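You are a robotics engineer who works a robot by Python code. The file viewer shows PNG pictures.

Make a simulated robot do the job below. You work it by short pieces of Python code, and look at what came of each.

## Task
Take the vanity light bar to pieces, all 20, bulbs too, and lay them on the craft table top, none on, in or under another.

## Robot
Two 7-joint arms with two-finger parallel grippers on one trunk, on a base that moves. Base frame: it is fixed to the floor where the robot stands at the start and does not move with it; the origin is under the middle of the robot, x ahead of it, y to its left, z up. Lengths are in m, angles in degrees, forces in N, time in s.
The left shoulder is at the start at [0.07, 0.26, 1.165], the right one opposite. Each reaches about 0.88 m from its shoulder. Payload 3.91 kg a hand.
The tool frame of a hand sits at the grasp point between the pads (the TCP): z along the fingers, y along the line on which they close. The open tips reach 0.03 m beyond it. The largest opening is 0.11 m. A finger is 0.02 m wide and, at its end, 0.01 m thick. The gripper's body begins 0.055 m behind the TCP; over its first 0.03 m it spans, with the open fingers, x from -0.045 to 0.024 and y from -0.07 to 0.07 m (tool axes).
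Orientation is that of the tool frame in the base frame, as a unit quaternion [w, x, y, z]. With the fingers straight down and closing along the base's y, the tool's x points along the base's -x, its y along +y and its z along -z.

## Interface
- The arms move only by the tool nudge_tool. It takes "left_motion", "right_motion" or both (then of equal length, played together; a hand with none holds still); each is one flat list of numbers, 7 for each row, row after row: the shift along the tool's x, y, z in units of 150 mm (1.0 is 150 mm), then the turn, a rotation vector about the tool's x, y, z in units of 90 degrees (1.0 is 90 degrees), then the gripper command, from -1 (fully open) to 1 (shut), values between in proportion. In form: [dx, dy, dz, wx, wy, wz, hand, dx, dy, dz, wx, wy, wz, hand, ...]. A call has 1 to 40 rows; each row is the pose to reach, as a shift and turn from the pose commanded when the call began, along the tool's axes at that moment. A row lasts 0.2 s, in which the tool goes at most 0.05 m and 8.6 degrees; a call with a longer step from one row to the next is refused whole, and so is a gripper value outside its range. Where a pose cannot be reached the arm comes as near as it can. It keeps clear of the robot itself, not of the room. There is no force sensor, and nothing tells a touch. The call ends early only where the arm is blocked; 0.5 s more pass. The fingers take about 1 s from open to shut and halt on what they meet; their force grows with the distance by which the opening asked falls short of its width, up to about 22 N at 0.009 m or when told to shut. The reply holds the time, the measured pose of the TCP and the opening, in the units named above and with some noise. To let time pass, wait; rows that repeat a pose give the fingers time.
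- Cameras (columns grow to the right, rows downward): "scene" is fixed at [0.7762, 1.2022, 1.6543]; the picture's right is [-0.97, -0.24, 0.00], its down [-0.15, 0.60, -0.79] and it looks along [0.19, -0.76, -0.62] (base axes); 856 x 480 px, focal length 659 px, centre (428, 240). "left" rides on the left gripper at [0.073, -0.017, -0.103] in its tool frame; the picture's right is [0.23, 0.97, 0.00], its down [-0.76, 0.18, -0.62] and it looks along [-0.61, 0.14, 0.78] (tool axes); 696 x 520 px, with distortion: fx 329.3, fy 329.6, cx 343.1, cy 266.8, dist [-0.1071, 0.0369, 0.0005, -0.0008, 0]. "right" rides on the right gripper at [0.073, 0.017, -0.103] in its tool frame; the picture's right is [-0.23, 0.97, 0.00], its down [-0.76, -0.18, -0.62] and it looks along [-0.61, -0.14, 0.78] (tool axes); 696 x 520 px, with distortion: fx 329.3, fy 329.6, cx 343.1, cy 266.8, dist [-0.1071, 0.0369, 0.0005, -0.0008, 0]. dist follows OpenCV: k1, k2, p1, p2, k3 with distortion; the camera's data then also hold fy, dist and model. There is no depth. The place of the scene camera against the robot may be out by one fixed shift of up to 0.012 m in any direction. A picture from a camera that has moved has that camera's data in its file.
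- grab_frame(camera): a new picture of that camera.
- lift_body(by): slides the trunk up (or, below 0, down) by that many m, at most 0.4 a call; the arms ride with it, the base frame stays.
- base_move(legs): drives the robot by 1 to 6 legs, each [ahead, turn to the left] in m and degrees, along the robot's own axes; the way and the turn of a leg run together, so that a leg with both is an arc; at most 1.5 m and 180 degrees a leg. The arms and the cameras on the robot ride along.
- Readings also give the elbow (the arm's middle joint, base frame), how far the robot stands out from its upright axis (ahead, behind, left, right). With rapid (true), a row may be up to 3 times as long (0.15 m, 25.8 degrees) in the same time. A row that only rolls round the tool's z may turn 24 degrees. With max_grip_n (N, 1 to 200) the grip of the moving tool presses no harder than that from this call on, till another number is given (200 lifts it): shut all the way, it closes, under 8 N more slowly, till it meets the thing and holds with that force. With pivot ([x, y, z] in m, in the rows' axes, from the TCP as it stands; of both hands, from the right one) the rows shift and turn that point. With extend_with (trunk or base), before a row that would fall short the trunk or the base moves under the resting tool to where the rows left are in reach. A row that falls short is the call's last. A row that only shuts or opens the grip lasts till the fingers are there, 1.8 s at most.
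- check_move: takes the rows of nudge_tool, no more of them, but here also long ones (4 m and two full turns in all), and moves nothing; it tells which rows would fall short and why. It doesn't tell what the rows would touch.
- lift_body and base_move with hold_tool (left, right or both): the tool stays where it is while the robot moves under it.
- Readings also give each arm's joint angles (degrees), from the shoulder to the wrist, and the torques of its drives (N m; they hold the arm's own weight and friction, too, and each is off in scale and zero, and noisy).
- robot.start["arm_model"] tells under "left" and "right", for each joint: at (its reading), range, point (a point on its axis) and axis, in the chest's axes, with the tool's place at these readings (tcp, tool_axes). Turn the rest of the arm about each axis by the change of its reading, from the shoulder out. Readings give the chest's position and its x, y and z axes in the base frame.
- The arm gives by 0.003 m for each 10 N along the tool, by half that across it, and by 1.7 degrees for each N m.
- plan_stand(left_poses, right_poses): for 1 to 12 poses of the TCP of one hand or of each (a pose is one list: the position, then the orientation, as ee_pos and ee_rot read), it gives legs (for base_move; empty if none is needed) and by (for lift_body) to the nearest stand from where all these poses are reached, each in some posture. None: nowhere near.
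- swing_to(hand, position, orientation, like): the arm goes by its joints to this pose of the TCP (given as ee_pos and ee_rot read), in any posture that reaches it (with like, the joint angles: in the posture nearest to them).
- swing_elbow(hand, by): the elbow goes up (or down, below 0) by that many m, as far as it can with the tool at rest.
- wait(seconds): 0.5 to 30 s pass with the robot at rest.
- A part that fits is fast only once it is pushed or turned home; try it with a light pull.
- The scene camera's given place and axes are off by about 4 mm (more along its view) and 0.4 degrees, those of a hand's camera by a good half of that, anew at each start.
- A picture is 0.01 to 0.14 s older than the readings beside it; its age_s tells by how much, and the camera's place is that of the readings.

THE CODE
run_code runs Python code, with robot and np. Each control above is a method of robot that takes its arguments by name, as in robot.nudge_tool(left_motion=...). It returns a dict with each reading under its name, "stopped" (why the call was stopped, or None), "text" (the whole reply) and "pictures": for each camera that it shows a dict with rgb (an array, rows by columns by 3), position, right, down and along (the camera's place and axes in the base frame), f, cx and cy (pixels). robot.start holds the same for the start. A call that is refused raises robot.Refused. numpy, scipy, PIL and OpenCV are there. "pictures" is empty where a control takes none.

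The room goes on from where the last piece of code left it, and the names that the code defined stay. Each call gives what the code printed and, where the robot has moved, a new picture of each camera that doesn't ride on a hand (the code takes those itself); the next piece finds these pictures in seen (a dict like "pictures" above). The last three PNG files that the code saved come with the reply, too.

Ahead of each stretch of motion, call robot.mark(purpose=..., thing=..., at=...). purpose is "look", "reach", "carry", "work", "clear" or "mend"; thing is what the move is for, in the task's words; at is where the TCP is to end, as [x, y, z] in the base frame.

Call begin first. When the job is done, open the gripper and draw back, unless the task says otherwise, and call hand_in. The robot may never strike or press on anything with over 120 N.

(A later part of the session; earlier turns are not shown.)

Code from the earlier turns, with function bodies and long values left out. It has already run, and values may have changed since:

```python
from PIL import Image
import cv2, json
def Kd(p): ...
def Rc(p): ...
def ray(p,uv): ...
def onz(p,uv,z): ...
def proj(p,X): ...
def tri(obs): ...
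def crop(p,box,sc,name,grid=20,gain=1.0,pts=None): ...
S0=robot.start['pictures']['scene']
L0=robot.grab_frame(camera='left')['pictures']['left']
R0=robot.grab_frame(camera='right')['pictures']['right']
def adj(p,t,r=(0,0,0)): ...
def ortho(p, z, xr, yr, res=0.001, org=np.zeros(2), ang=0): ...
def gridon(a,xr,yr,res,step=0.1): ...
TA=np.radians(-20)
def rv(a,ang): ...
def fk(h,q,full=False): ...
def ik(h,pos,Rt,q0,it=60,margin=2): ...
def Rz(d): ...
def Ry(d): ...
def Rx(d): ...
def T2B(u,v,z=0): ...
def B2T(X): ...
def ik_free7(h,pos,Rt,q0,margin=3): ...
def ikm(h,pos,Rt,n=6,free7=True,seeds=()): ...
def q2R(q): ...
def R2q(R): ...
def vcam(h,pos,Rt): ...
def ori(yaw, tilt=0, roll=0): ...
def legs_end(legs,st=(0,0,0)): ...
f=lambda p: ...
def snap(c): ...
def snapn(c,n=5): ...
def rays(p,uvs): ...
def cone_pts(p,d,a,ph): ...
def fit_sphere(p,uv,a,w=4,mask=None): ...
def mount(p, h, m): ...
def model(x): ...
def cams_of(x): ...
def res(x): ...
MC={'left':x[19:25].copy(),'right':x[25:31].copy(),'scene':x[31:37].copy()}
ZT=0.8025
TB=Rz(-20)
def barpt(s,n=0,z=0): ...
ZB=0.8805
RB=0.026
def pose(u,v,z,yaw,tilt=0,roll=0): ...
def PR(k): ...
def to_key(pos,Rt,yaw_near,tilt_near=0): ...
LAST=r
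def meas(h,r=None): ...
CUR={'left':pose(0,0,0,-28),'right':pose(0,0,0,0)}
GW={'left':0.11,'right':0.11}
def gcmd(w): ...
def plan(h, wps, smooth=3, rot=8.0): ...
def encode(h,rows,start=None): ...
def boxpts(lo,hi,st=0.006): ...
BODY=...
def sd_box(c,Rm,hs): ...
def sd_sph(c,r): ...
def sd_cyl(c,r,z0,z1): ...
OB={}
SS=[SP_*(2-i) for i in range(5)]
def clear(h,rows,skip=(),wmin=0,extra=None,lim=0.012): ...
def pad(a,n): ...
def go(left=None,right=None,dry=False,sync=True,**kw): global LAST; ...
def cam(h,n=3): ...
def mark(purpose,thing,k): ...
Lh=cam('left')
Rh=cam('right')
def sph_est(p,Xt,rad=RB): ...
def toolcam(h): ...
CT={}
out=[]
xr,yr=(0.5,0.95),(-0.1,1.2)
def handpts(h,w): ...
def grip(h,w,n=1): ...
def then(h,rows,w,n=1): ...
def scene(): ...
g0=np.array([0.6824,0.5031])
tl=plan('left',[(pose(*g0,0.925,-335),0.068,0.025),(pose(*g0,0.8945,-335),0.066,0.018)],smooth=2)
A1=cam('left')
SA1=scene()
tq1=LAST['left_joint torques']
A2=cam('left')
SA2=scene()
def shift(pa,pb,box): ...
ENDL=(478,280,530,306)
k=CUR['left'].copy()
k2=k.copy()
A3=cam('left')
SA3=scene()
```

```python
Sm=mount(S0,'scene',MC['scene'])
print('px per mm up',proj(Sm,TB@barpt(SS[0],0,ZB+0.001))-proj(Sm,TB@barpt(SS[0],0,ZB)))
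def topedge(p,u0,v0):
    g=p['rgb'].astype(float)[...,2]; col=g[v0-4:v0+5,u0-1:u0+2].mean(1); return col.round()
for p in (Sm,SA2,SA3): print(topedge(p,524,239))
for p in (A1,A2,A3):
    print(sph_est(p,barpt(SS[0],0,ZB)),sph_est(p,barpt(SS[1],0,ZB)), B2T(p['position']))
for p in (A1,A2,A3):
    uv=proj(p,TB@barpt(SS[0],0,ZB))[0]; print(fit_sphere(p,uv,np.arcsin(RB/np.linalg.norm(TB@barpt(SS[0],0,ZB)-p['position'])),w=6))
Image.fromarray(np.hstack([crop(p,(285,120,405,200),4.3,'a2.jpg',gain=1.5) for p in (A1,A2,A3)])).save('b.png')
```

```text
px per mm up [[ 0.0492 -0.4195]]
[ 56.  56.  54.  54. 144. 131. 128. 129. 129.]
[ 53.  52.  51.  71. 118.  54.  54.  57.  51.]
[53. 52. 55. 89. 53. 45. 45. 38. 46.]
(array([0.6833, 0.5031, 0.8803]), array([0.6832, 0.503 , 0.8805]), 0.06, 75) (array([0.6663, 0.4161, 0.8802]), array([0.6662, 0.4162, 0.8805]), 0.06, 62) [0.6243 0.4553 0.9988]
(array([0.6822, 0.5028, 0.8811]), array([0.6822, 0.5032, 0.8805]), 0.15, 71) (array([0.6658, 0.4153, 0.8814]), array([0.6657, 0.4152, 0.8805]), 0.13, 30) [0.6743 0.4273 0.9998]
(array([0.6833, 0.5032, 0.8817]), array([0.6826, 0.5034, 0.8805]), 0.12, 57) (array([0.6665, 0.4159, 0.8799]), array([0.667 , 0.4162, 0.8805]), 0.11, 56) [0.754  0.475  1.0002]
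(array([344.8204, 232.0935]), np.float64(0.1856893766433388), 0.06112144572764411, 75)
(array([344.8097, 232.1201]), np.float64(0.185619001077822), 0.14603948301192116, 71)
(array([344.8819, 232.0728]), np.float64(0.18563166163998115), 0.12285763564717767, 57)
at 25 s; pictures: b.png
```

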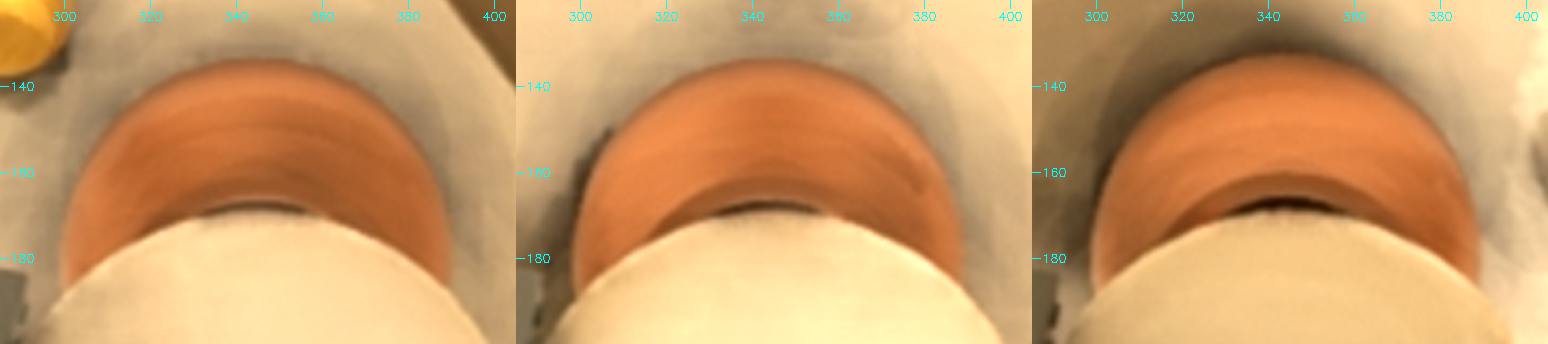

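```python
def turn(h,yaw,dz=0,w=None,rate=22):
    k=CUR[h].copy();k[3]=yaw;k[2]+=dz
    return plan(h,[(k,w,0.01,rate)],smooth=2)
go(turn('left',-15,0.002),sync=False,rapid=True)
A4=cam('left');SA4=scene();print(LAST['left_joint torques'])
print(shift(SA1,SA4,ENDL), shift(SA1,SA4,(506,272,538,288)))
print(sph_est(A4,barpt(SS[0],0,ZB)),sph_est(A4,barpt(SS[1],0,ZB)))
Image.fromarray(np.hstack([crop(p,(285,120,405,200),4.3,'a2.jpg',gain=1.5) for p in (A1,A3,A4)])).save('a.png')
Image.fromarray(np.hstack([crop(p,(470,200,590,320),6,'a2.jpg',gain=1.3) for p in (SA1,SA4)])).save('b.png')
```

```text
left t=28.0 at [  0.683    0.5049   0.899  -14.5503  -0.2115   0.2942] err mm [0.6 1.8 0. ] deg [ 0.45 -0.21  0.29] w 0.0509 q [101.9, 18.8, -109.4, 106.6, -72.4, 6.5, 162.5]
[32.66, 0.53, 7.45, -0.78, 0.27, -0.3, -0.08]
(array([ 0.02, -0.21], dtype=float32), 0.989) (array([0.02, 0.  ], dtype=float32), 0.935)
(array([0.683 , 0.5036, 0.8838]), array([0.6851, 0.5035, 0.8805]), 0.11, 63) (array([0.6666, 0.4162, 0.8805]), array([0.6666, 0.4162, 0.8805]), 0.09, 69)
at 28 s; pictures: scene, a.png, b.png
```

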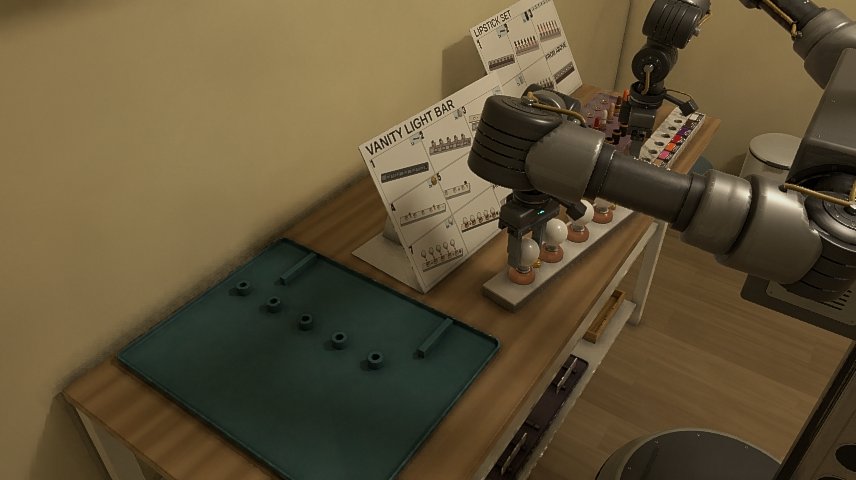

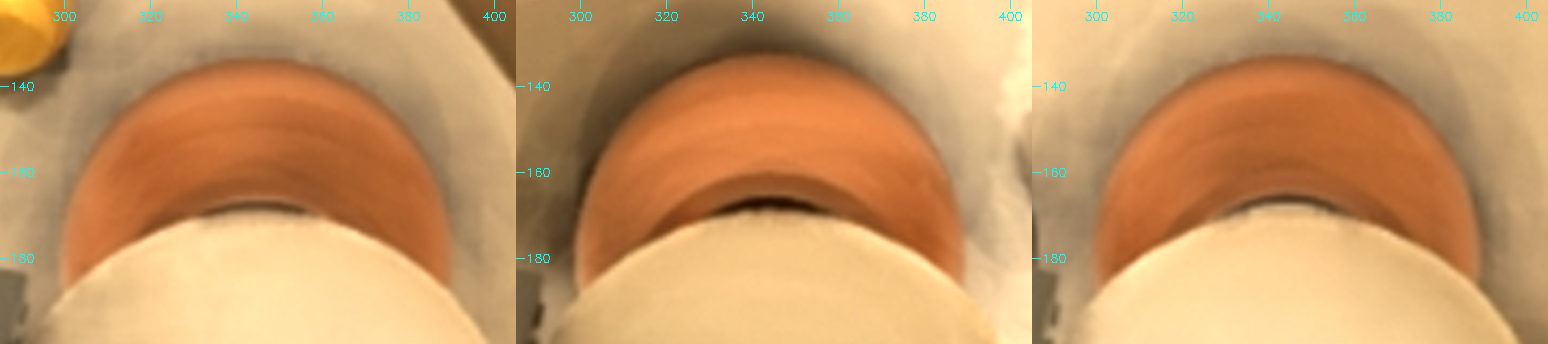

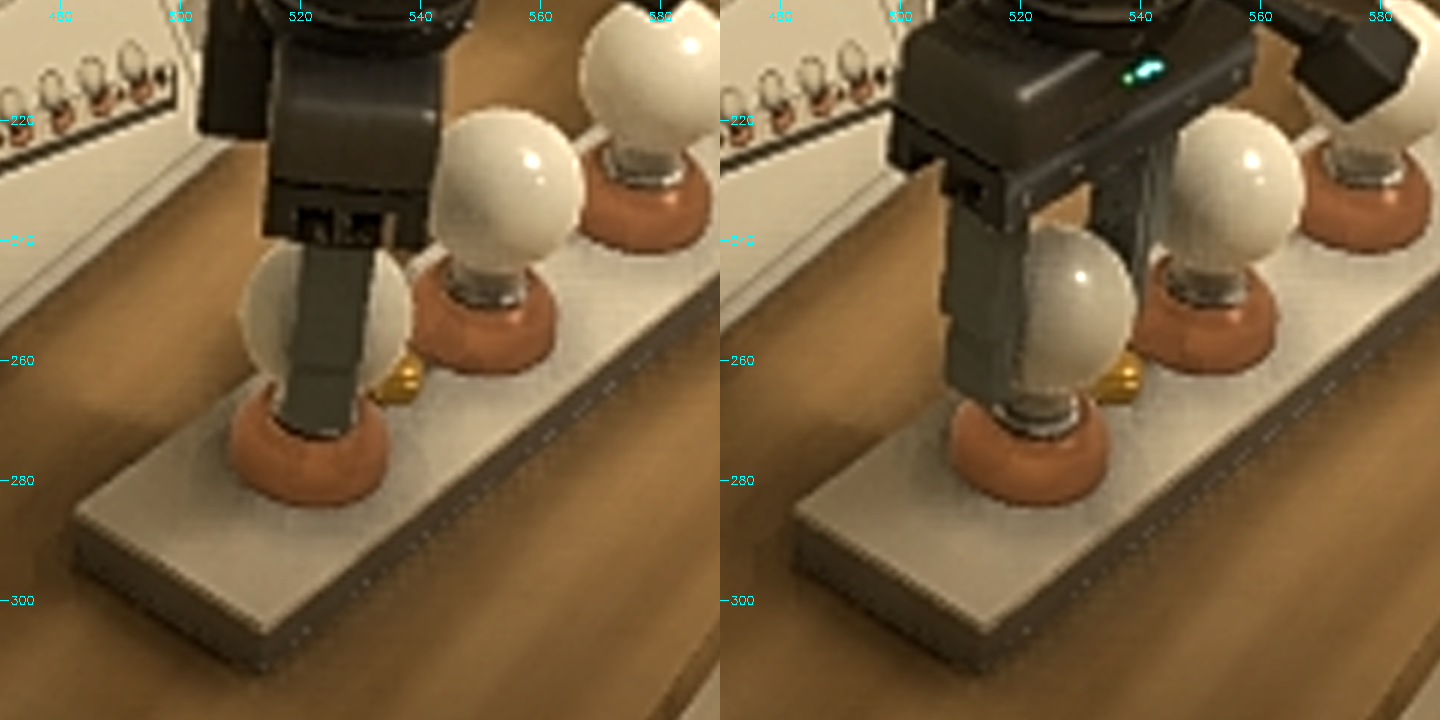

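```python
def dz(h,d,step=0.01,w=None,smooth=1):
    k=CUR[h].copy();k[2]+=d; return plan(h,[(k,w,step)],smooth=smooth)
go(dz('left',0.003),sync=False)
A5=cam('left');SA5=scene();print(LAST['left_joint torques'])
print(shift(SA4,SA5,ENDL), shift(SA4,SA5,(506,272,538,288)),shift(SA4,SA5,(522,236,540,262)))
print(sph_est(A5,barpt(SS[0],0,ZB)),sph_est(A5,barpt(SS[1],0,ZB)))
Image.fromarray(np.hstack([crop(p,(285,120,405,200),4.3,'a2.jpg',gain=1.5) for p in (A4,A5)])).save('a.png')
Image.fromarray(np.hstack([crop(p,(470,200,590,320),6,'a2.jpg',gain=1.3) for p in (SA4,SA5)])).save('b.png')
```

```text
left t=28.6 at [  0.6827   0.5048   0.9033 -14.6601  -0.0271   0.4715] err mm [0.3 1.7 1.3] deg [ 0.34 -0.03  0.47] w 0.0509 q [102.3, 18.7, -109.1, 106.9, -72.7, 6.7, 162.8]
[30.89, -0.96, 6.45, -0.6, 0.51, 0.09, -0.14]
(array([ 0.13, -1.71], dtype=float32), 0.901) (array([ 0.31, -1.66], dtype=float32), 0.938) (array([ 0.56, -1.62], dtype=float32), 0.968)
(array([0.6819, 0.5033, 0.8834]), array([0.6836, 0.5033, 0.8805]), 0.67, 26) (array([0.6678, 0.4165, 0.8803]), array([0.6677, 0.4167, 0.8805]), 0.12, 70)
at 29 s; pictures: scene, a.png, b.png
```

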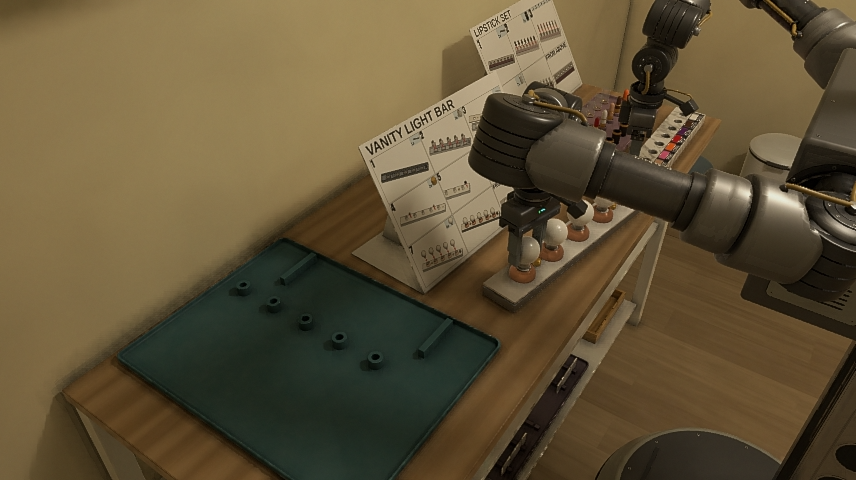

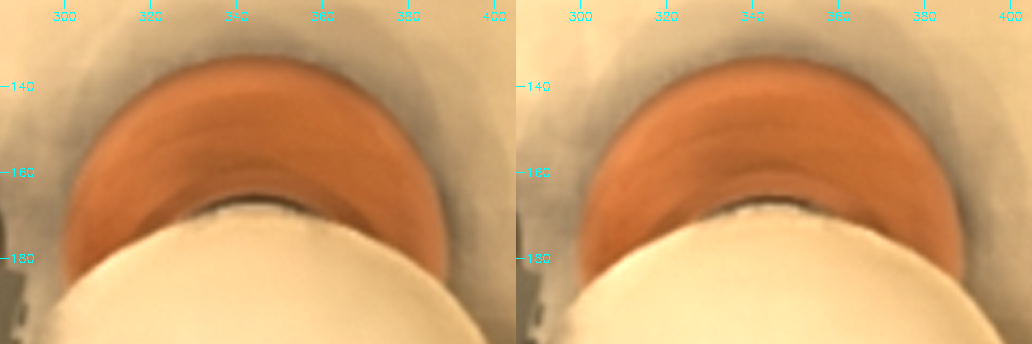

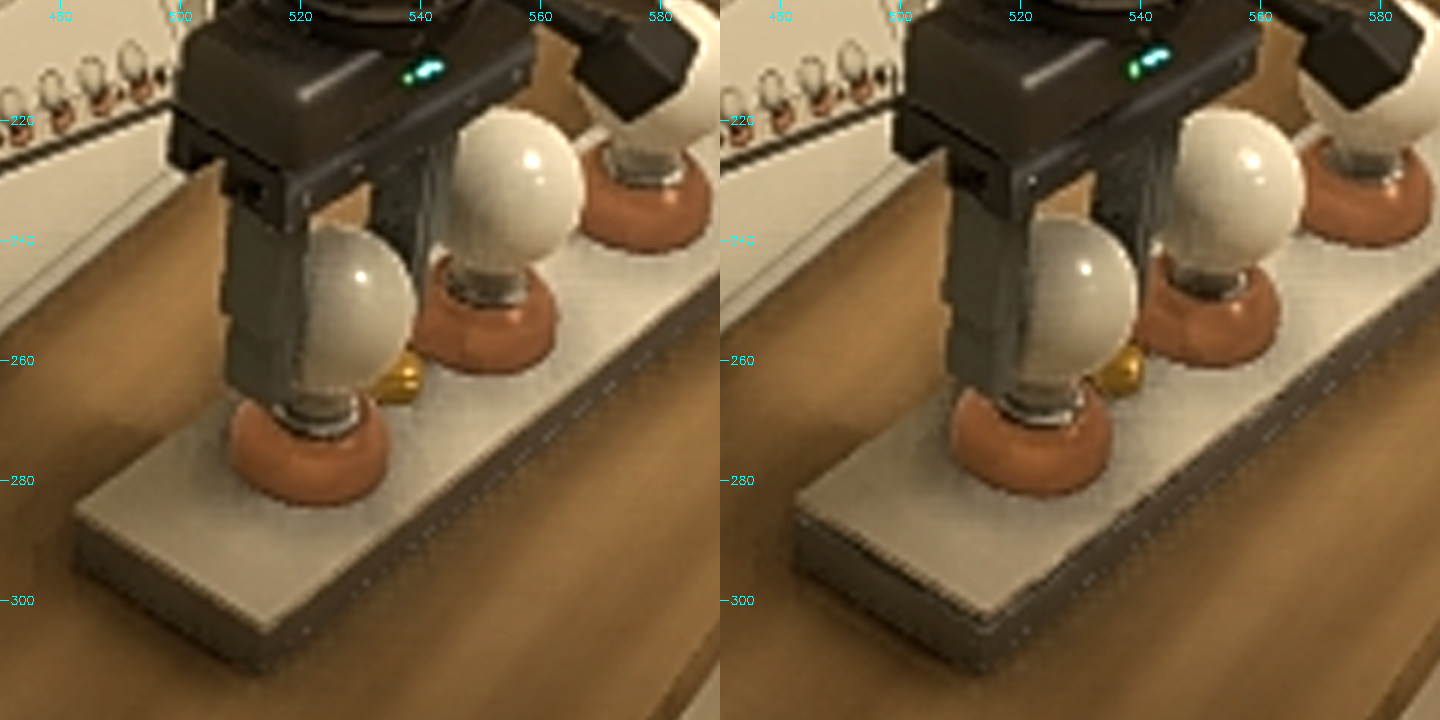

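```python
Image.fromarray(np.vstack([np.hstack([crop(p,(500,232,570,290),10,'a2.jpg',gain=1.5,grid=10) for p in pp]) for pp in ((S0,SA3),(SA4,SA5))])).save('a.png')
R5=cam('right')
Image.fromarray(np.vstack([crop(p,(220,50,696,290),3,'a2.jpg',gain=1.2) for p in (Rh,R5)])).save('b.png')
Image.fromarray(np.hstack([A4['rgb'],A5['rgb']])).save('c.png')
```

```text
at 29 s; pictures: a.png, b.png, c.png
```

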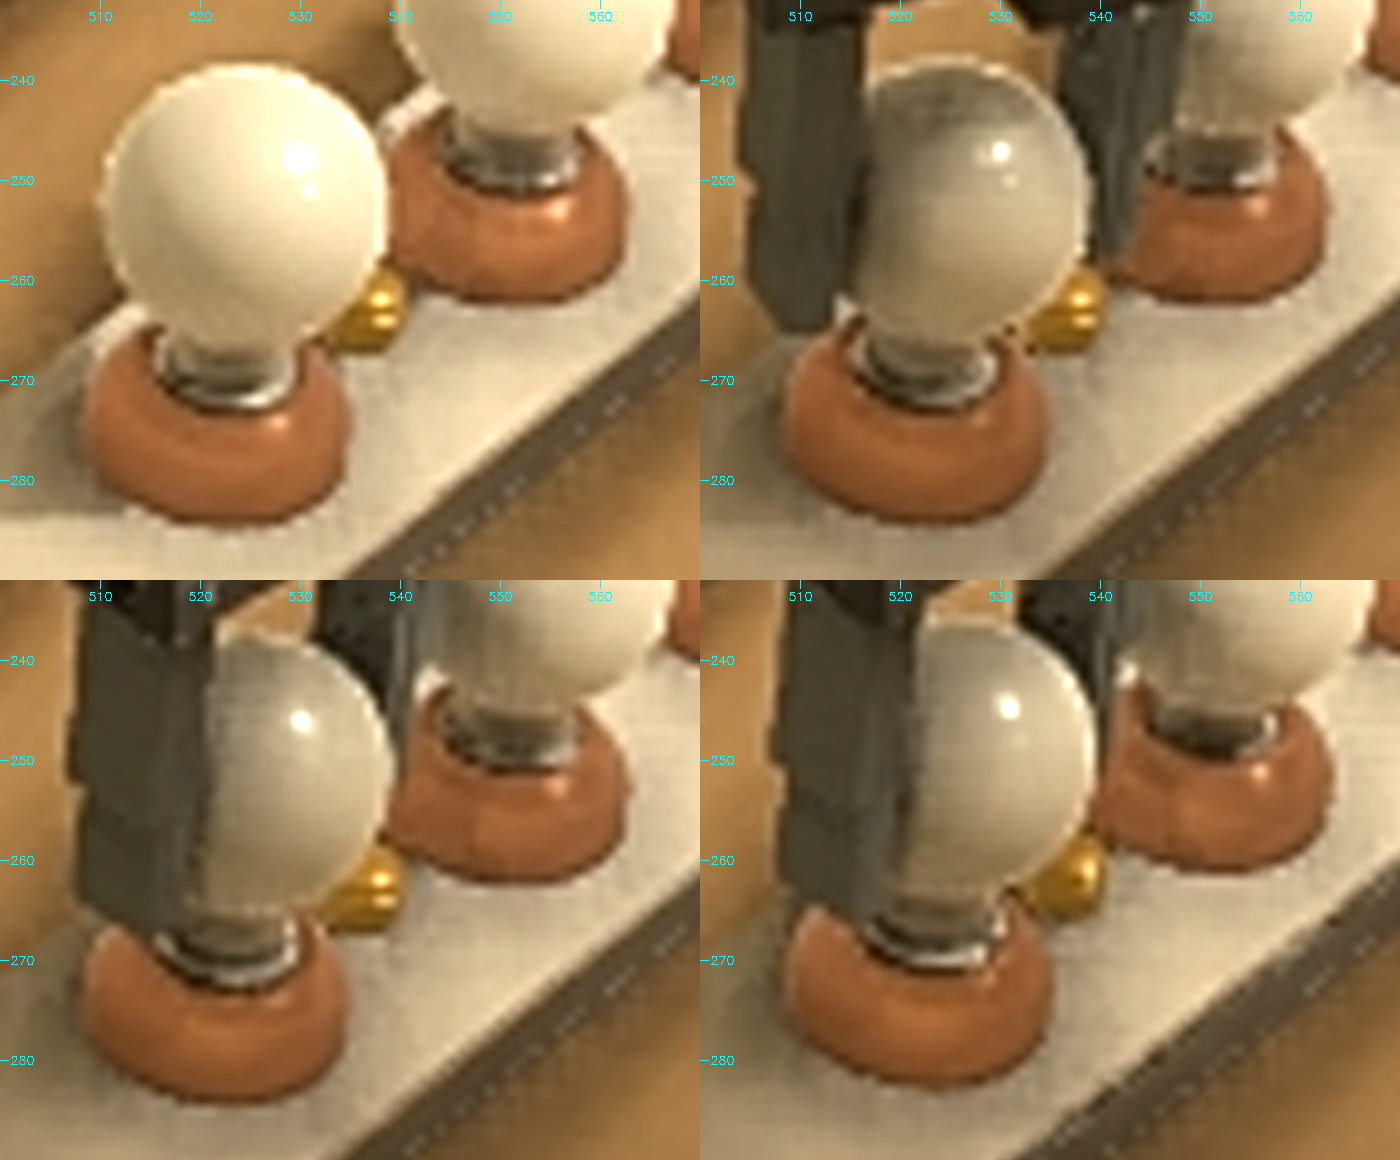

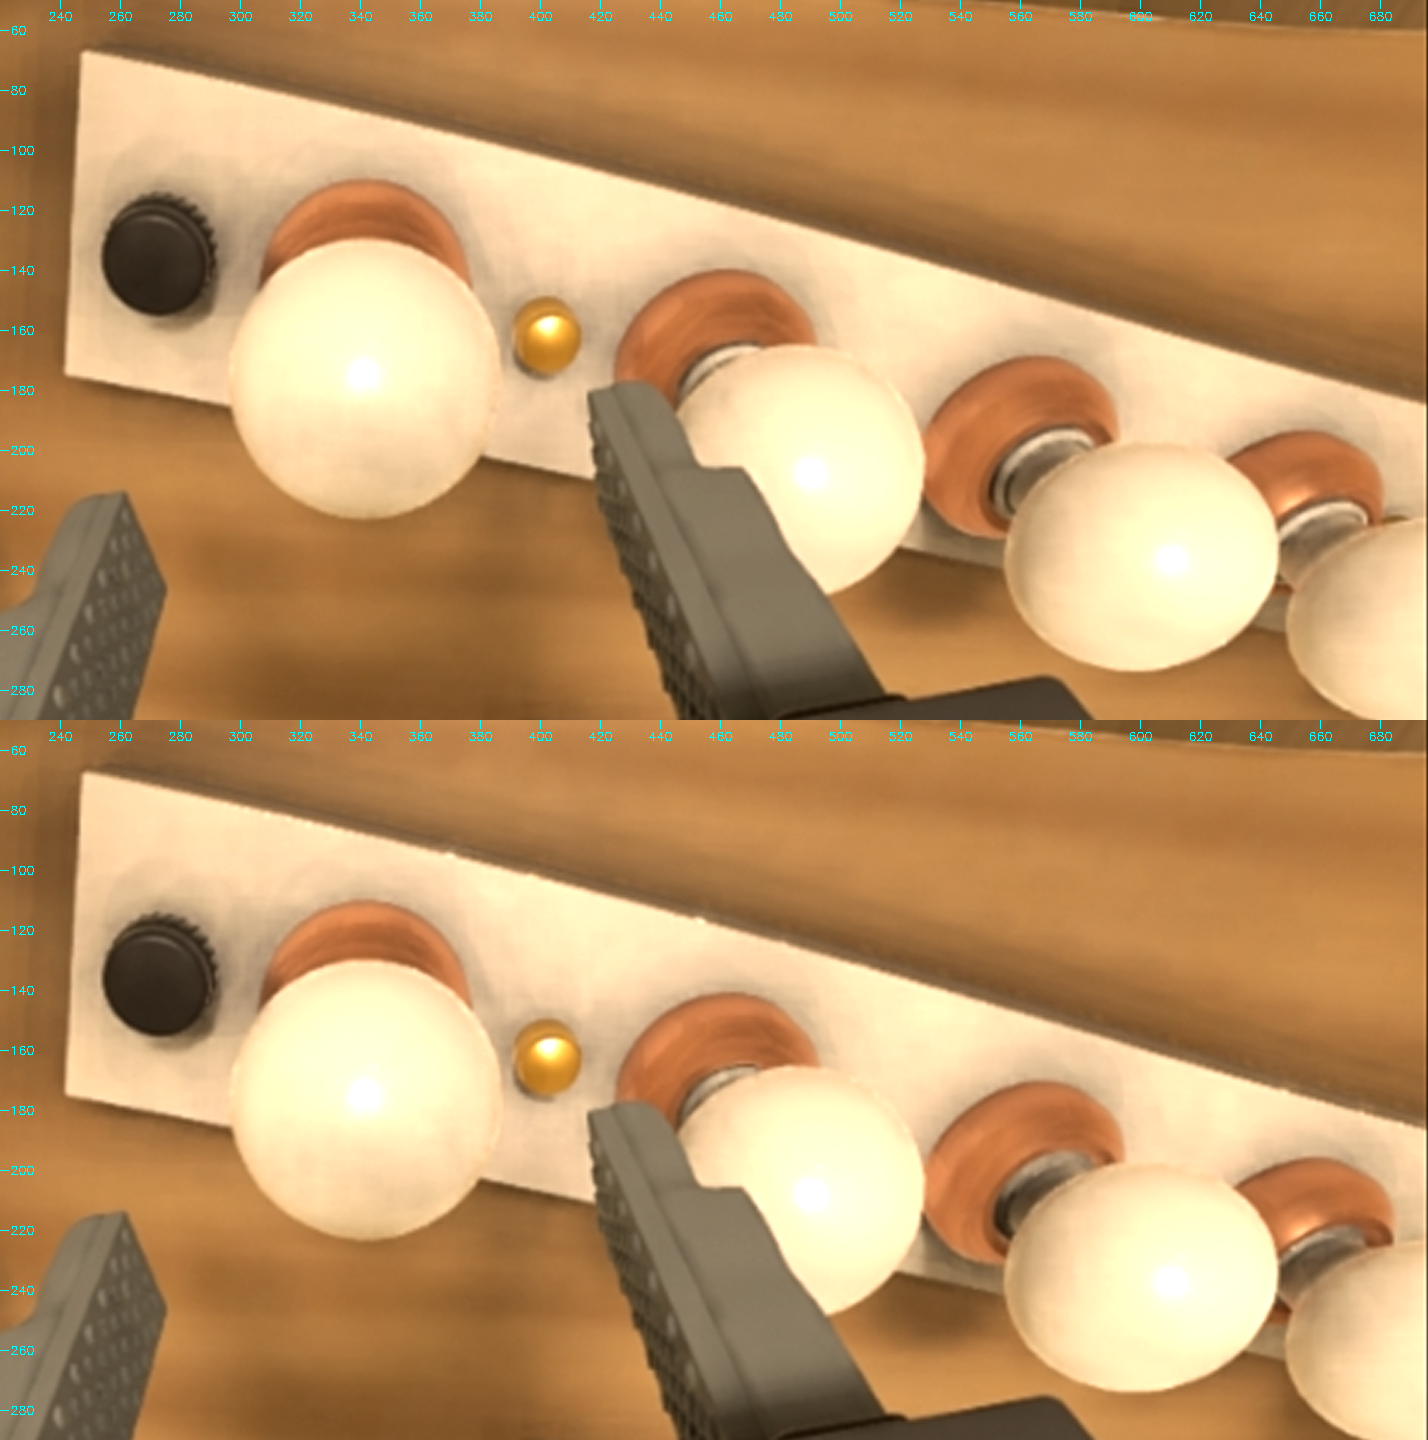

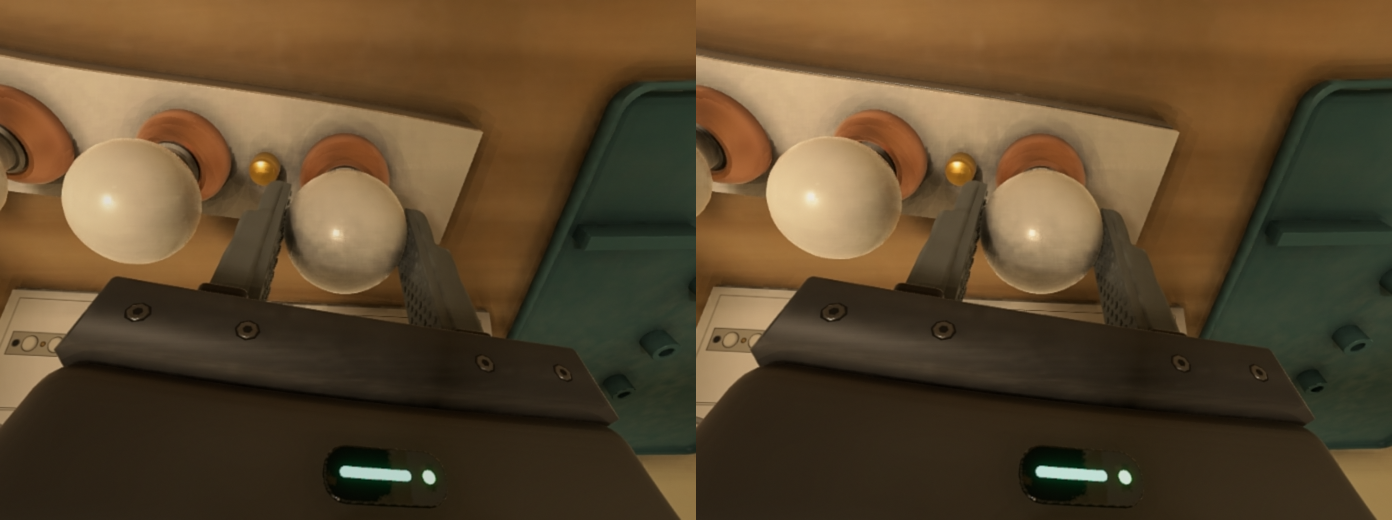

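```python
mark('work','end bulbs',CUR['left'])
k=CUR['left'].copy();k[2]=0.8966
t1=plan('left',[(k,None,0.004)],smooth=1)
t1=np.vstack([t1,t1[-1:]])
t1=then('left',t1,0.062)
go(t1,sync=False)
A6=cam('left');SA6=scene()
print(shift(SA1,SA6,ENDL),sph_est(A6,barpt(SS[0],0,ZB+0.003)),sph_est(A6,barpt(SS[1],0,ZB)))
g4=np.array([0.6170,0.1500])
tl=turn('left',-345,0.0005)
trr=plan('right',[(pose(*g4,0.925,-345),0.066,0.012),(pose(*g4,0.8945,-345),0.062,0.008)],smooth=2)
print(clear('left',tl),clear('right',trr))
go(tl,trr,sync=False,rapid=True)
A7=cam('left');B1=cam('right');SA7=scene()
print(shift(SA1,SA7,ENDL),sph_est(A7,barpt(SS[0],0,ZB+0.003)),sph_est(A7,barpt(SS[1],0,ZB)))
print(sph_est(B1,barpt(SS[4],0,ZB)),sph_est(B1,barpt(SS[3],0,ZB)))
Image.fromarray(np.hstack([A7['rgb'],B1['rgb']])).save('a.png')
Image.fromarray(np.hstack([crop(p,(470,200,590,320),6,'a2.jpg',gain=1.3) for p in (SA6,SA7)])).save('b.png')
```

```text
left t=29.9 at [  0.6826   0.503    0.898  -14.9131  -0.0344   0.1093] err mm [ 0.2 -0.1  1.4] deg [ 0.09 -0.03  0.11] w 0.0622 q [101.6, 18.8, -109.2, 106.7, -72.3, 6.2, 162.4]
(array([0.06, 0.  ], dtype=float32), 0.992) (array([0.6838, 0.5037, 0.8825]), array([0.6831, 0.5037, 0.8835]), 0.15, 66) (array([0.6677, 0.416 , 0.8799]), array([0.6674, 0.4164, 0.8805]), 0.13, 70)
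{'bulb0': (0.004, 9)} {'bulb4': (0.0043, 8)}
left t=33.7 at [   0.6827    0.5034    0.8974 -344.8148    0.1145    0.0048] err mm [0.3 0.3 0.3] deg [0.19 0.11 0.  ] w 0.0622 q [114.1, 12.5, -130.4, 108.9, -50.3, 11.9, -162.5]
right t=33.7 at [   0.616     0.1487    0.8941 -344.9291   -0.2339    0.1046] err mm [-1.  -1.3 -0.4] deg [ 0.07 -0.23  0.1 ] w 0.0622 q [105.9, 31.4, -115.7, 125.6, -68.2, 1.4, 166.0]
(array([ 0.03, -0.01], dtype=float32), 0.991) (array([0.6828, 0.504 , 0.8824]), array([0.6822, 0.5037, 0.8835]), 0.15, 64) (array([0.6665, 0.4163, 0.8801]), array([0.6664, 0.4165, 0.8805]), 0.11, 77)
(array([0.6174, 0.1505, 0.8791]), array([0.6165, 0.1505, 0.8805]), 0.14, 77) (array([0.6334, 0.2379, 0.8793]), array([0.6324, 0.237 , 0.8805]), 0.09, 35)
at 34 s; pictures: scene, a.png, b.png
```

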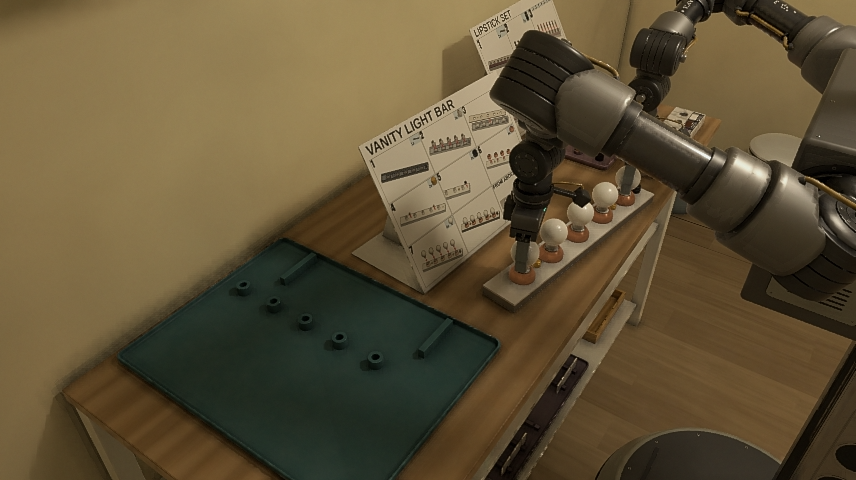

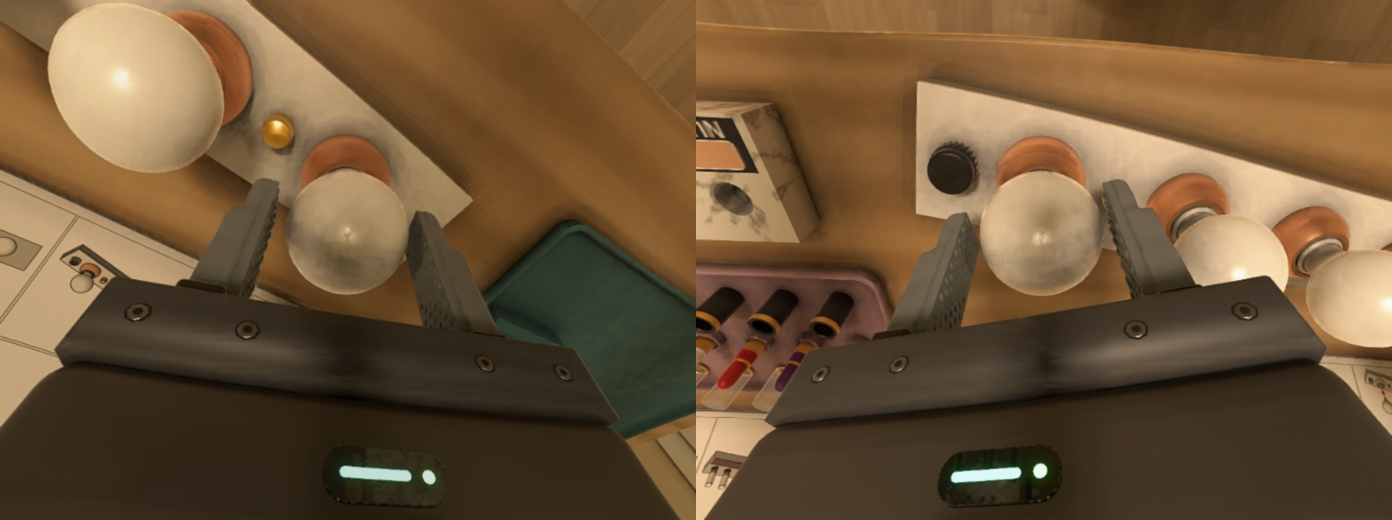

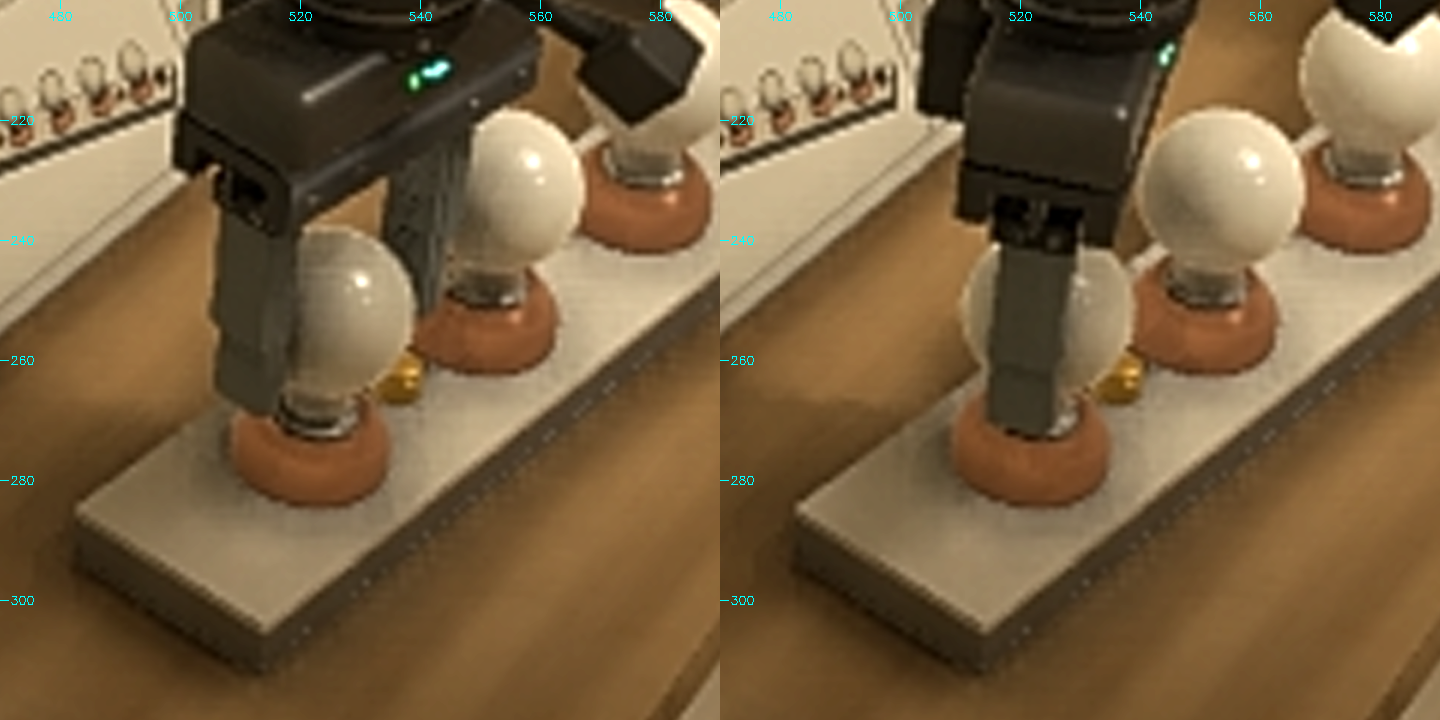

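```python
def tcam(h,p):
    c=toolcam(h); c['rgb']=p['rgb']; return c
def sph_tool(h,p,guess=(0,0,0.015)):
    c=tcam(h,p); X=np.array(guess,float); uv=proj(c,X)[0]; a=np.arcsin(RB/np.linalg.norm(X-c['position']))
    uv,a,e,n=fit_sphere(c,uv,a,w=7); o,d=ray(c,uv); return o+d*RB/np.sin(a),round(e,2),n
for h,p in (('left',A7),('right',B1),('left',A1),('left',A3),('left',A4)): print(h,sph_tool(h,p))
```

```text
left (array([-0.    ,  0.0011,  0.015 ]), 0.13, 65)
right (array([0.0002, 0.0014, 0.0144]), 0.13, 75)
left (array([0.0004, 0.0002, 0.0147]), 0.1, 73)
left (array([0.0004, 0.0002, 0.0147]), 0.11, 57)
left (array([0.0004, 0.0002, 0.0147]), 0.11, 62)
at 34 s; pictures: none, as the robot has not moved
```

```python
PITCH=0.00254
def closerows(h,dtool=(0,0,0)):
    k=CUR[h].copy(); k[:3]+=ori(*k[3:6])@np.array(dtool,float)
    return np.array([np.r_[k,GW[h]],np.r_[k,0.0]]) if np.linalg.norm(dtool)>0.0004 else np.array([np.r_[k,0.0]])
def after(h,rows,fn):
    # plan on from the end of rows
    c,g=CUR[h].copy(),GW[h]; CUR[h],GW[h]=rows[-1][:6].copy(),rows[-1][6]
    try: t=fn()
    finally: CUR[h],GW[h]=c,g
    return np.vstack([rows,t])
go(closerows('left',(0,0.0008,0)),closerows('right',(0,0.0012,0)),max_grip_n=12,sync=False)
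C1=cam('right');print(sph_tool('right',C1))
go(turn('left',-12,333/360*PITCH+0.0004),turn('right',-15,330/360*PITCH),rapid=True,sync=False)
A8=cam('left');B2=cam('right');SA8=scene()
print(shift(SA1,SA8,ENDL),sph_est(A8,barpt(SS[0],0,ZB+0.005)),sph_est(A8,barpt(SS[1],0,ZB)),sph_tool('left',A8))
print(sph_est(B2,barpt(SS[4],0,ZB+.002)),sph_est(B2,barpt(SS[3],0,ZB)),sph_tool('right',B2))
print(LAST['left_joint torques'],LAST['right_joint torques'])
Image.fromarray(np.hstack([A8['rgb'],B2['rgb']])).save('a.png')
Image.fromarray(np.hstack([crop(p,(470,200,590,320),6,'a2.jpg',gain=1.3) for p in (SA4,SA8)])).save('b.png')
```

```text
left t=35.0 at [   0.6819    0.5035    0.9001 -344.8148   -0.0048    0.1145] err mm [-0.3 -0.4  3. ] deg [ 0.19 -0.    0.11] w 0.0508 q [114.2, 12.5, -130.4, 108.9, -50.4, 12.1, -162.5]
right t=35.0 at [   0.6172    0.1505    0.894  -344.9291   -0.2339    0.1046] err mm [ 0.5 -0.7 -0.5] deg [ 0.07 -0.23  0.1 ] w 0.0508 q [105.8, 31.2, -115.6, 125.6, -68.2, 1.4, 166.2]
(array([-0.0001, -0.0005,  0.0142]), 0.12, 74)
left t=39.6 at [  0.6818   0.5036   0.8999 -11.9373  -0.315    0.2676] err mm [-0.4 -0.2  0.1] deg [ 0.06 -0.32  0.27] w 0.0508 q [104.2, 18.5, -111.5, 107.3, -70.2, 8.1, 165.8]
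right t=39.6 at [  0.6158   0.1492   0.8958 -14.8037  -0.1437   0.0751] err mm [-0.9 -1.9 -1. ] deg [ 0.2  -0.14  0.08] w 0.0507 q [112.1, 29.0, -123.9, 126.2, -60.4, 2.9, -163.3]
(array([0.01, 0.08], dtype=float32), 0.991) (array([0.6825, 0.504 , 0.8851]), array([0.6822, 0.504 , 0.8855]), 0.13, 66) (array([0.6663, 0.4163, 0.8803]), array([0.6662, 0.4164, 0.8805]), 0.1, 79) (array([-0.0002,  0.0003,  0.0157]), 0.12, 69)
(array([0.6167, 0.1486, 0.8829]), array([0.6169, 0.1484, 0.8825]), 0.12, 71) (array([0.6331, 0.2368, 0.8803]), array([0.633 , 0.2367, 0.8805]), 0.12, 73) (array([ 0.0006, -0.0004,  0.0141]), 0.12, 73)
[29.26, -0.71, 5.5, -0.29, 0.42, 0.06, -0.12] [18.54, 0.42, 3.12, 1.65, -1.2, 0.58, 0.06]
at 40 s; pictures: scene, a.png, b.png
```

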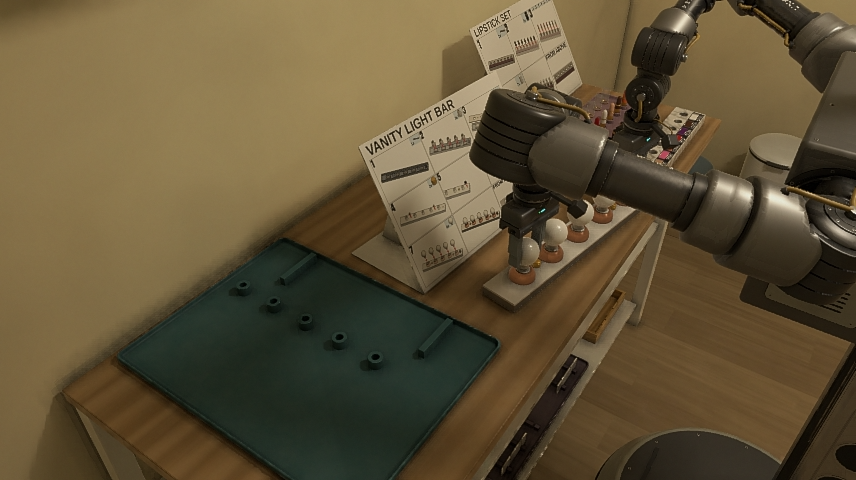

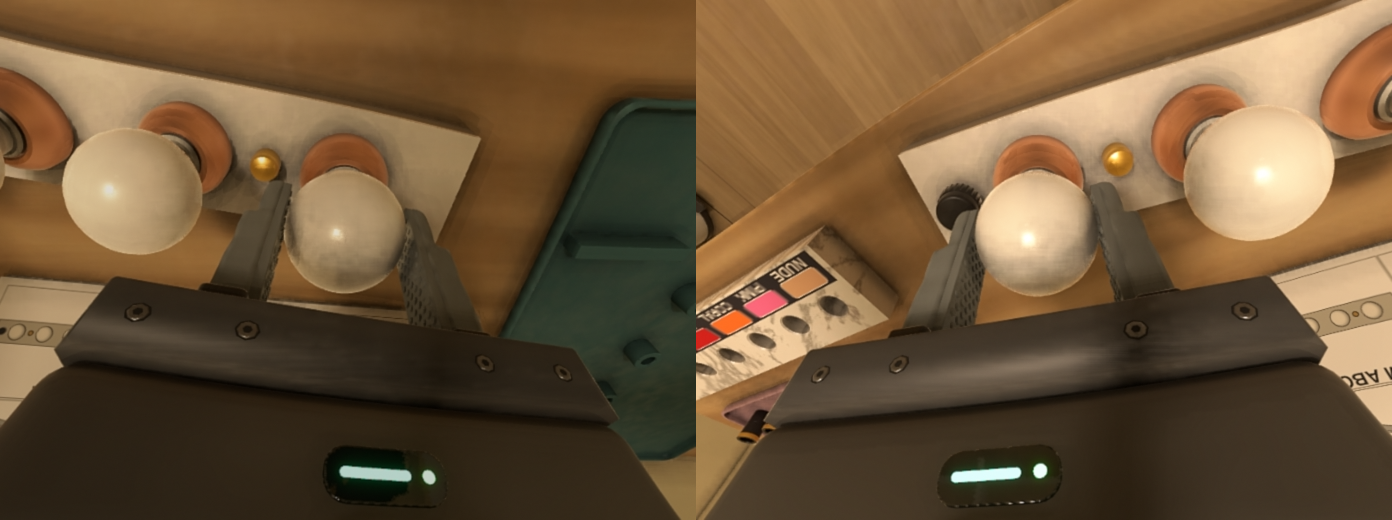

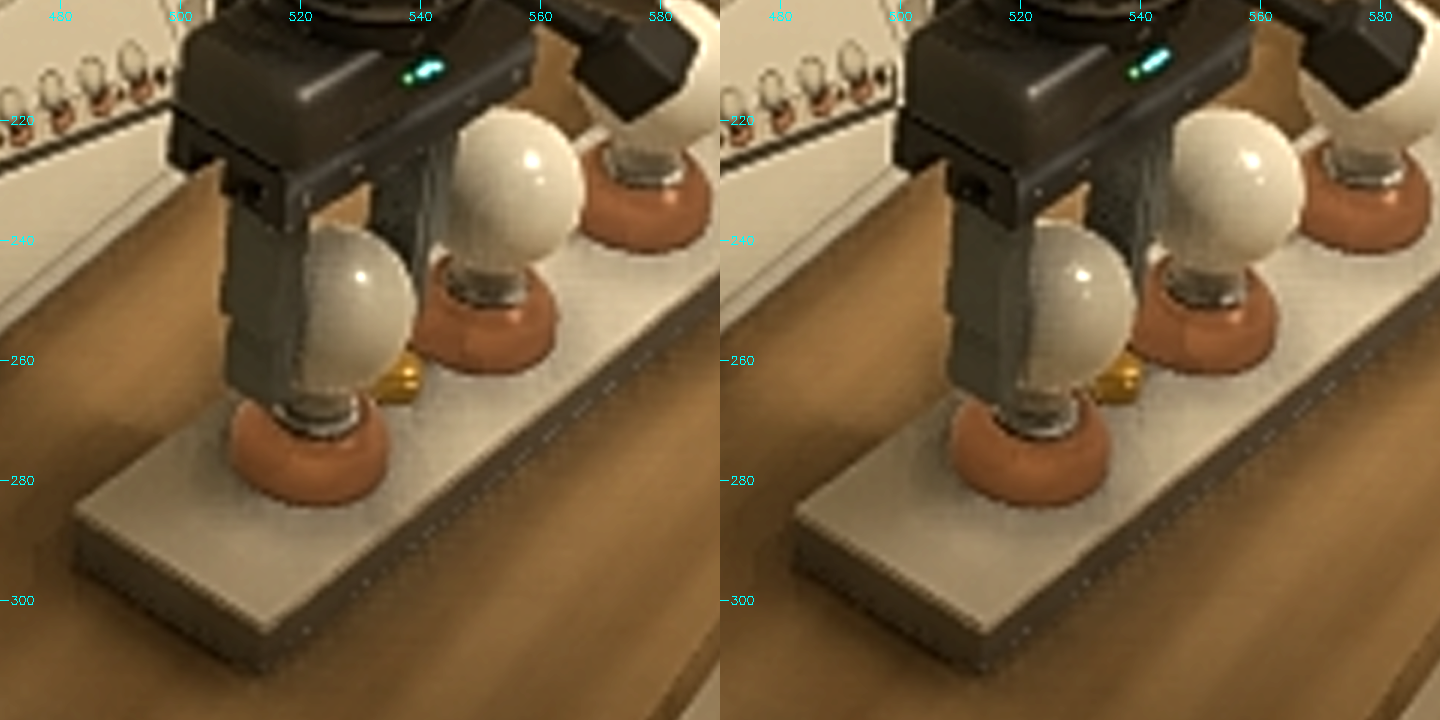

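```python
go(dz('left',0.0025),sync=False)
A9=cam('left');SA9=scene();print(LAST['left_joint torques'])
print('end',shift(SA8,SA9,ENDL),'collar',shift(SA8,SA9,(506,275,538,288)),'globe',shift(SA8,SA9,(522,236,540,262)))
print('hand view: collar',shift(A8,A9,(305,128,385,160)),'nut',shift(A8,A9,(245,145,285,180)),'corner',shift(A8,A9,(455,120,495,160)),'tray',shift(A8,A9,(590,90,640,140)))
Image.fromarray(np.hstack([crop(p,(500,232,570,290),10,'a2.jpg',gain=1.5,grid=10) for p in (SA8,SA9)])).save('b.png')
```

```text
left t=40.3 at [  0.6812   0.5047   0.9014 -12.268   -0.3938   0.1246] err mm [-1.   0.8 -0.9] deg [-0.27 -0.39  0.12] w 0.0508 q [104.3, 18.6, -111.4, 107.3, -70.3, 8.4, 165.7]
[31.75, -0.54, 6.73, -1.0, 0.05, -0.03, -0.25]
end (array([ 0.06, -0.17], dtype=float32), 0.993) collar (array([ 0.02, -0.2 ], dtype=float32), 0.989) globe (array([ 0.32, -0.33], dtype=float32), 0.985)
hand view: collar (array([-0.45,  0.93], dtype=float32), 0.927) nut (array([0.09, 0.54], dtype=float32), 0.978) corner (array([-0.57,  0.71], dtype=float32), 0.987) tray (array([-1.55, -0.3 ], dtype=float32), 0.971)
at 40 s; pictures: scene, b.png
```

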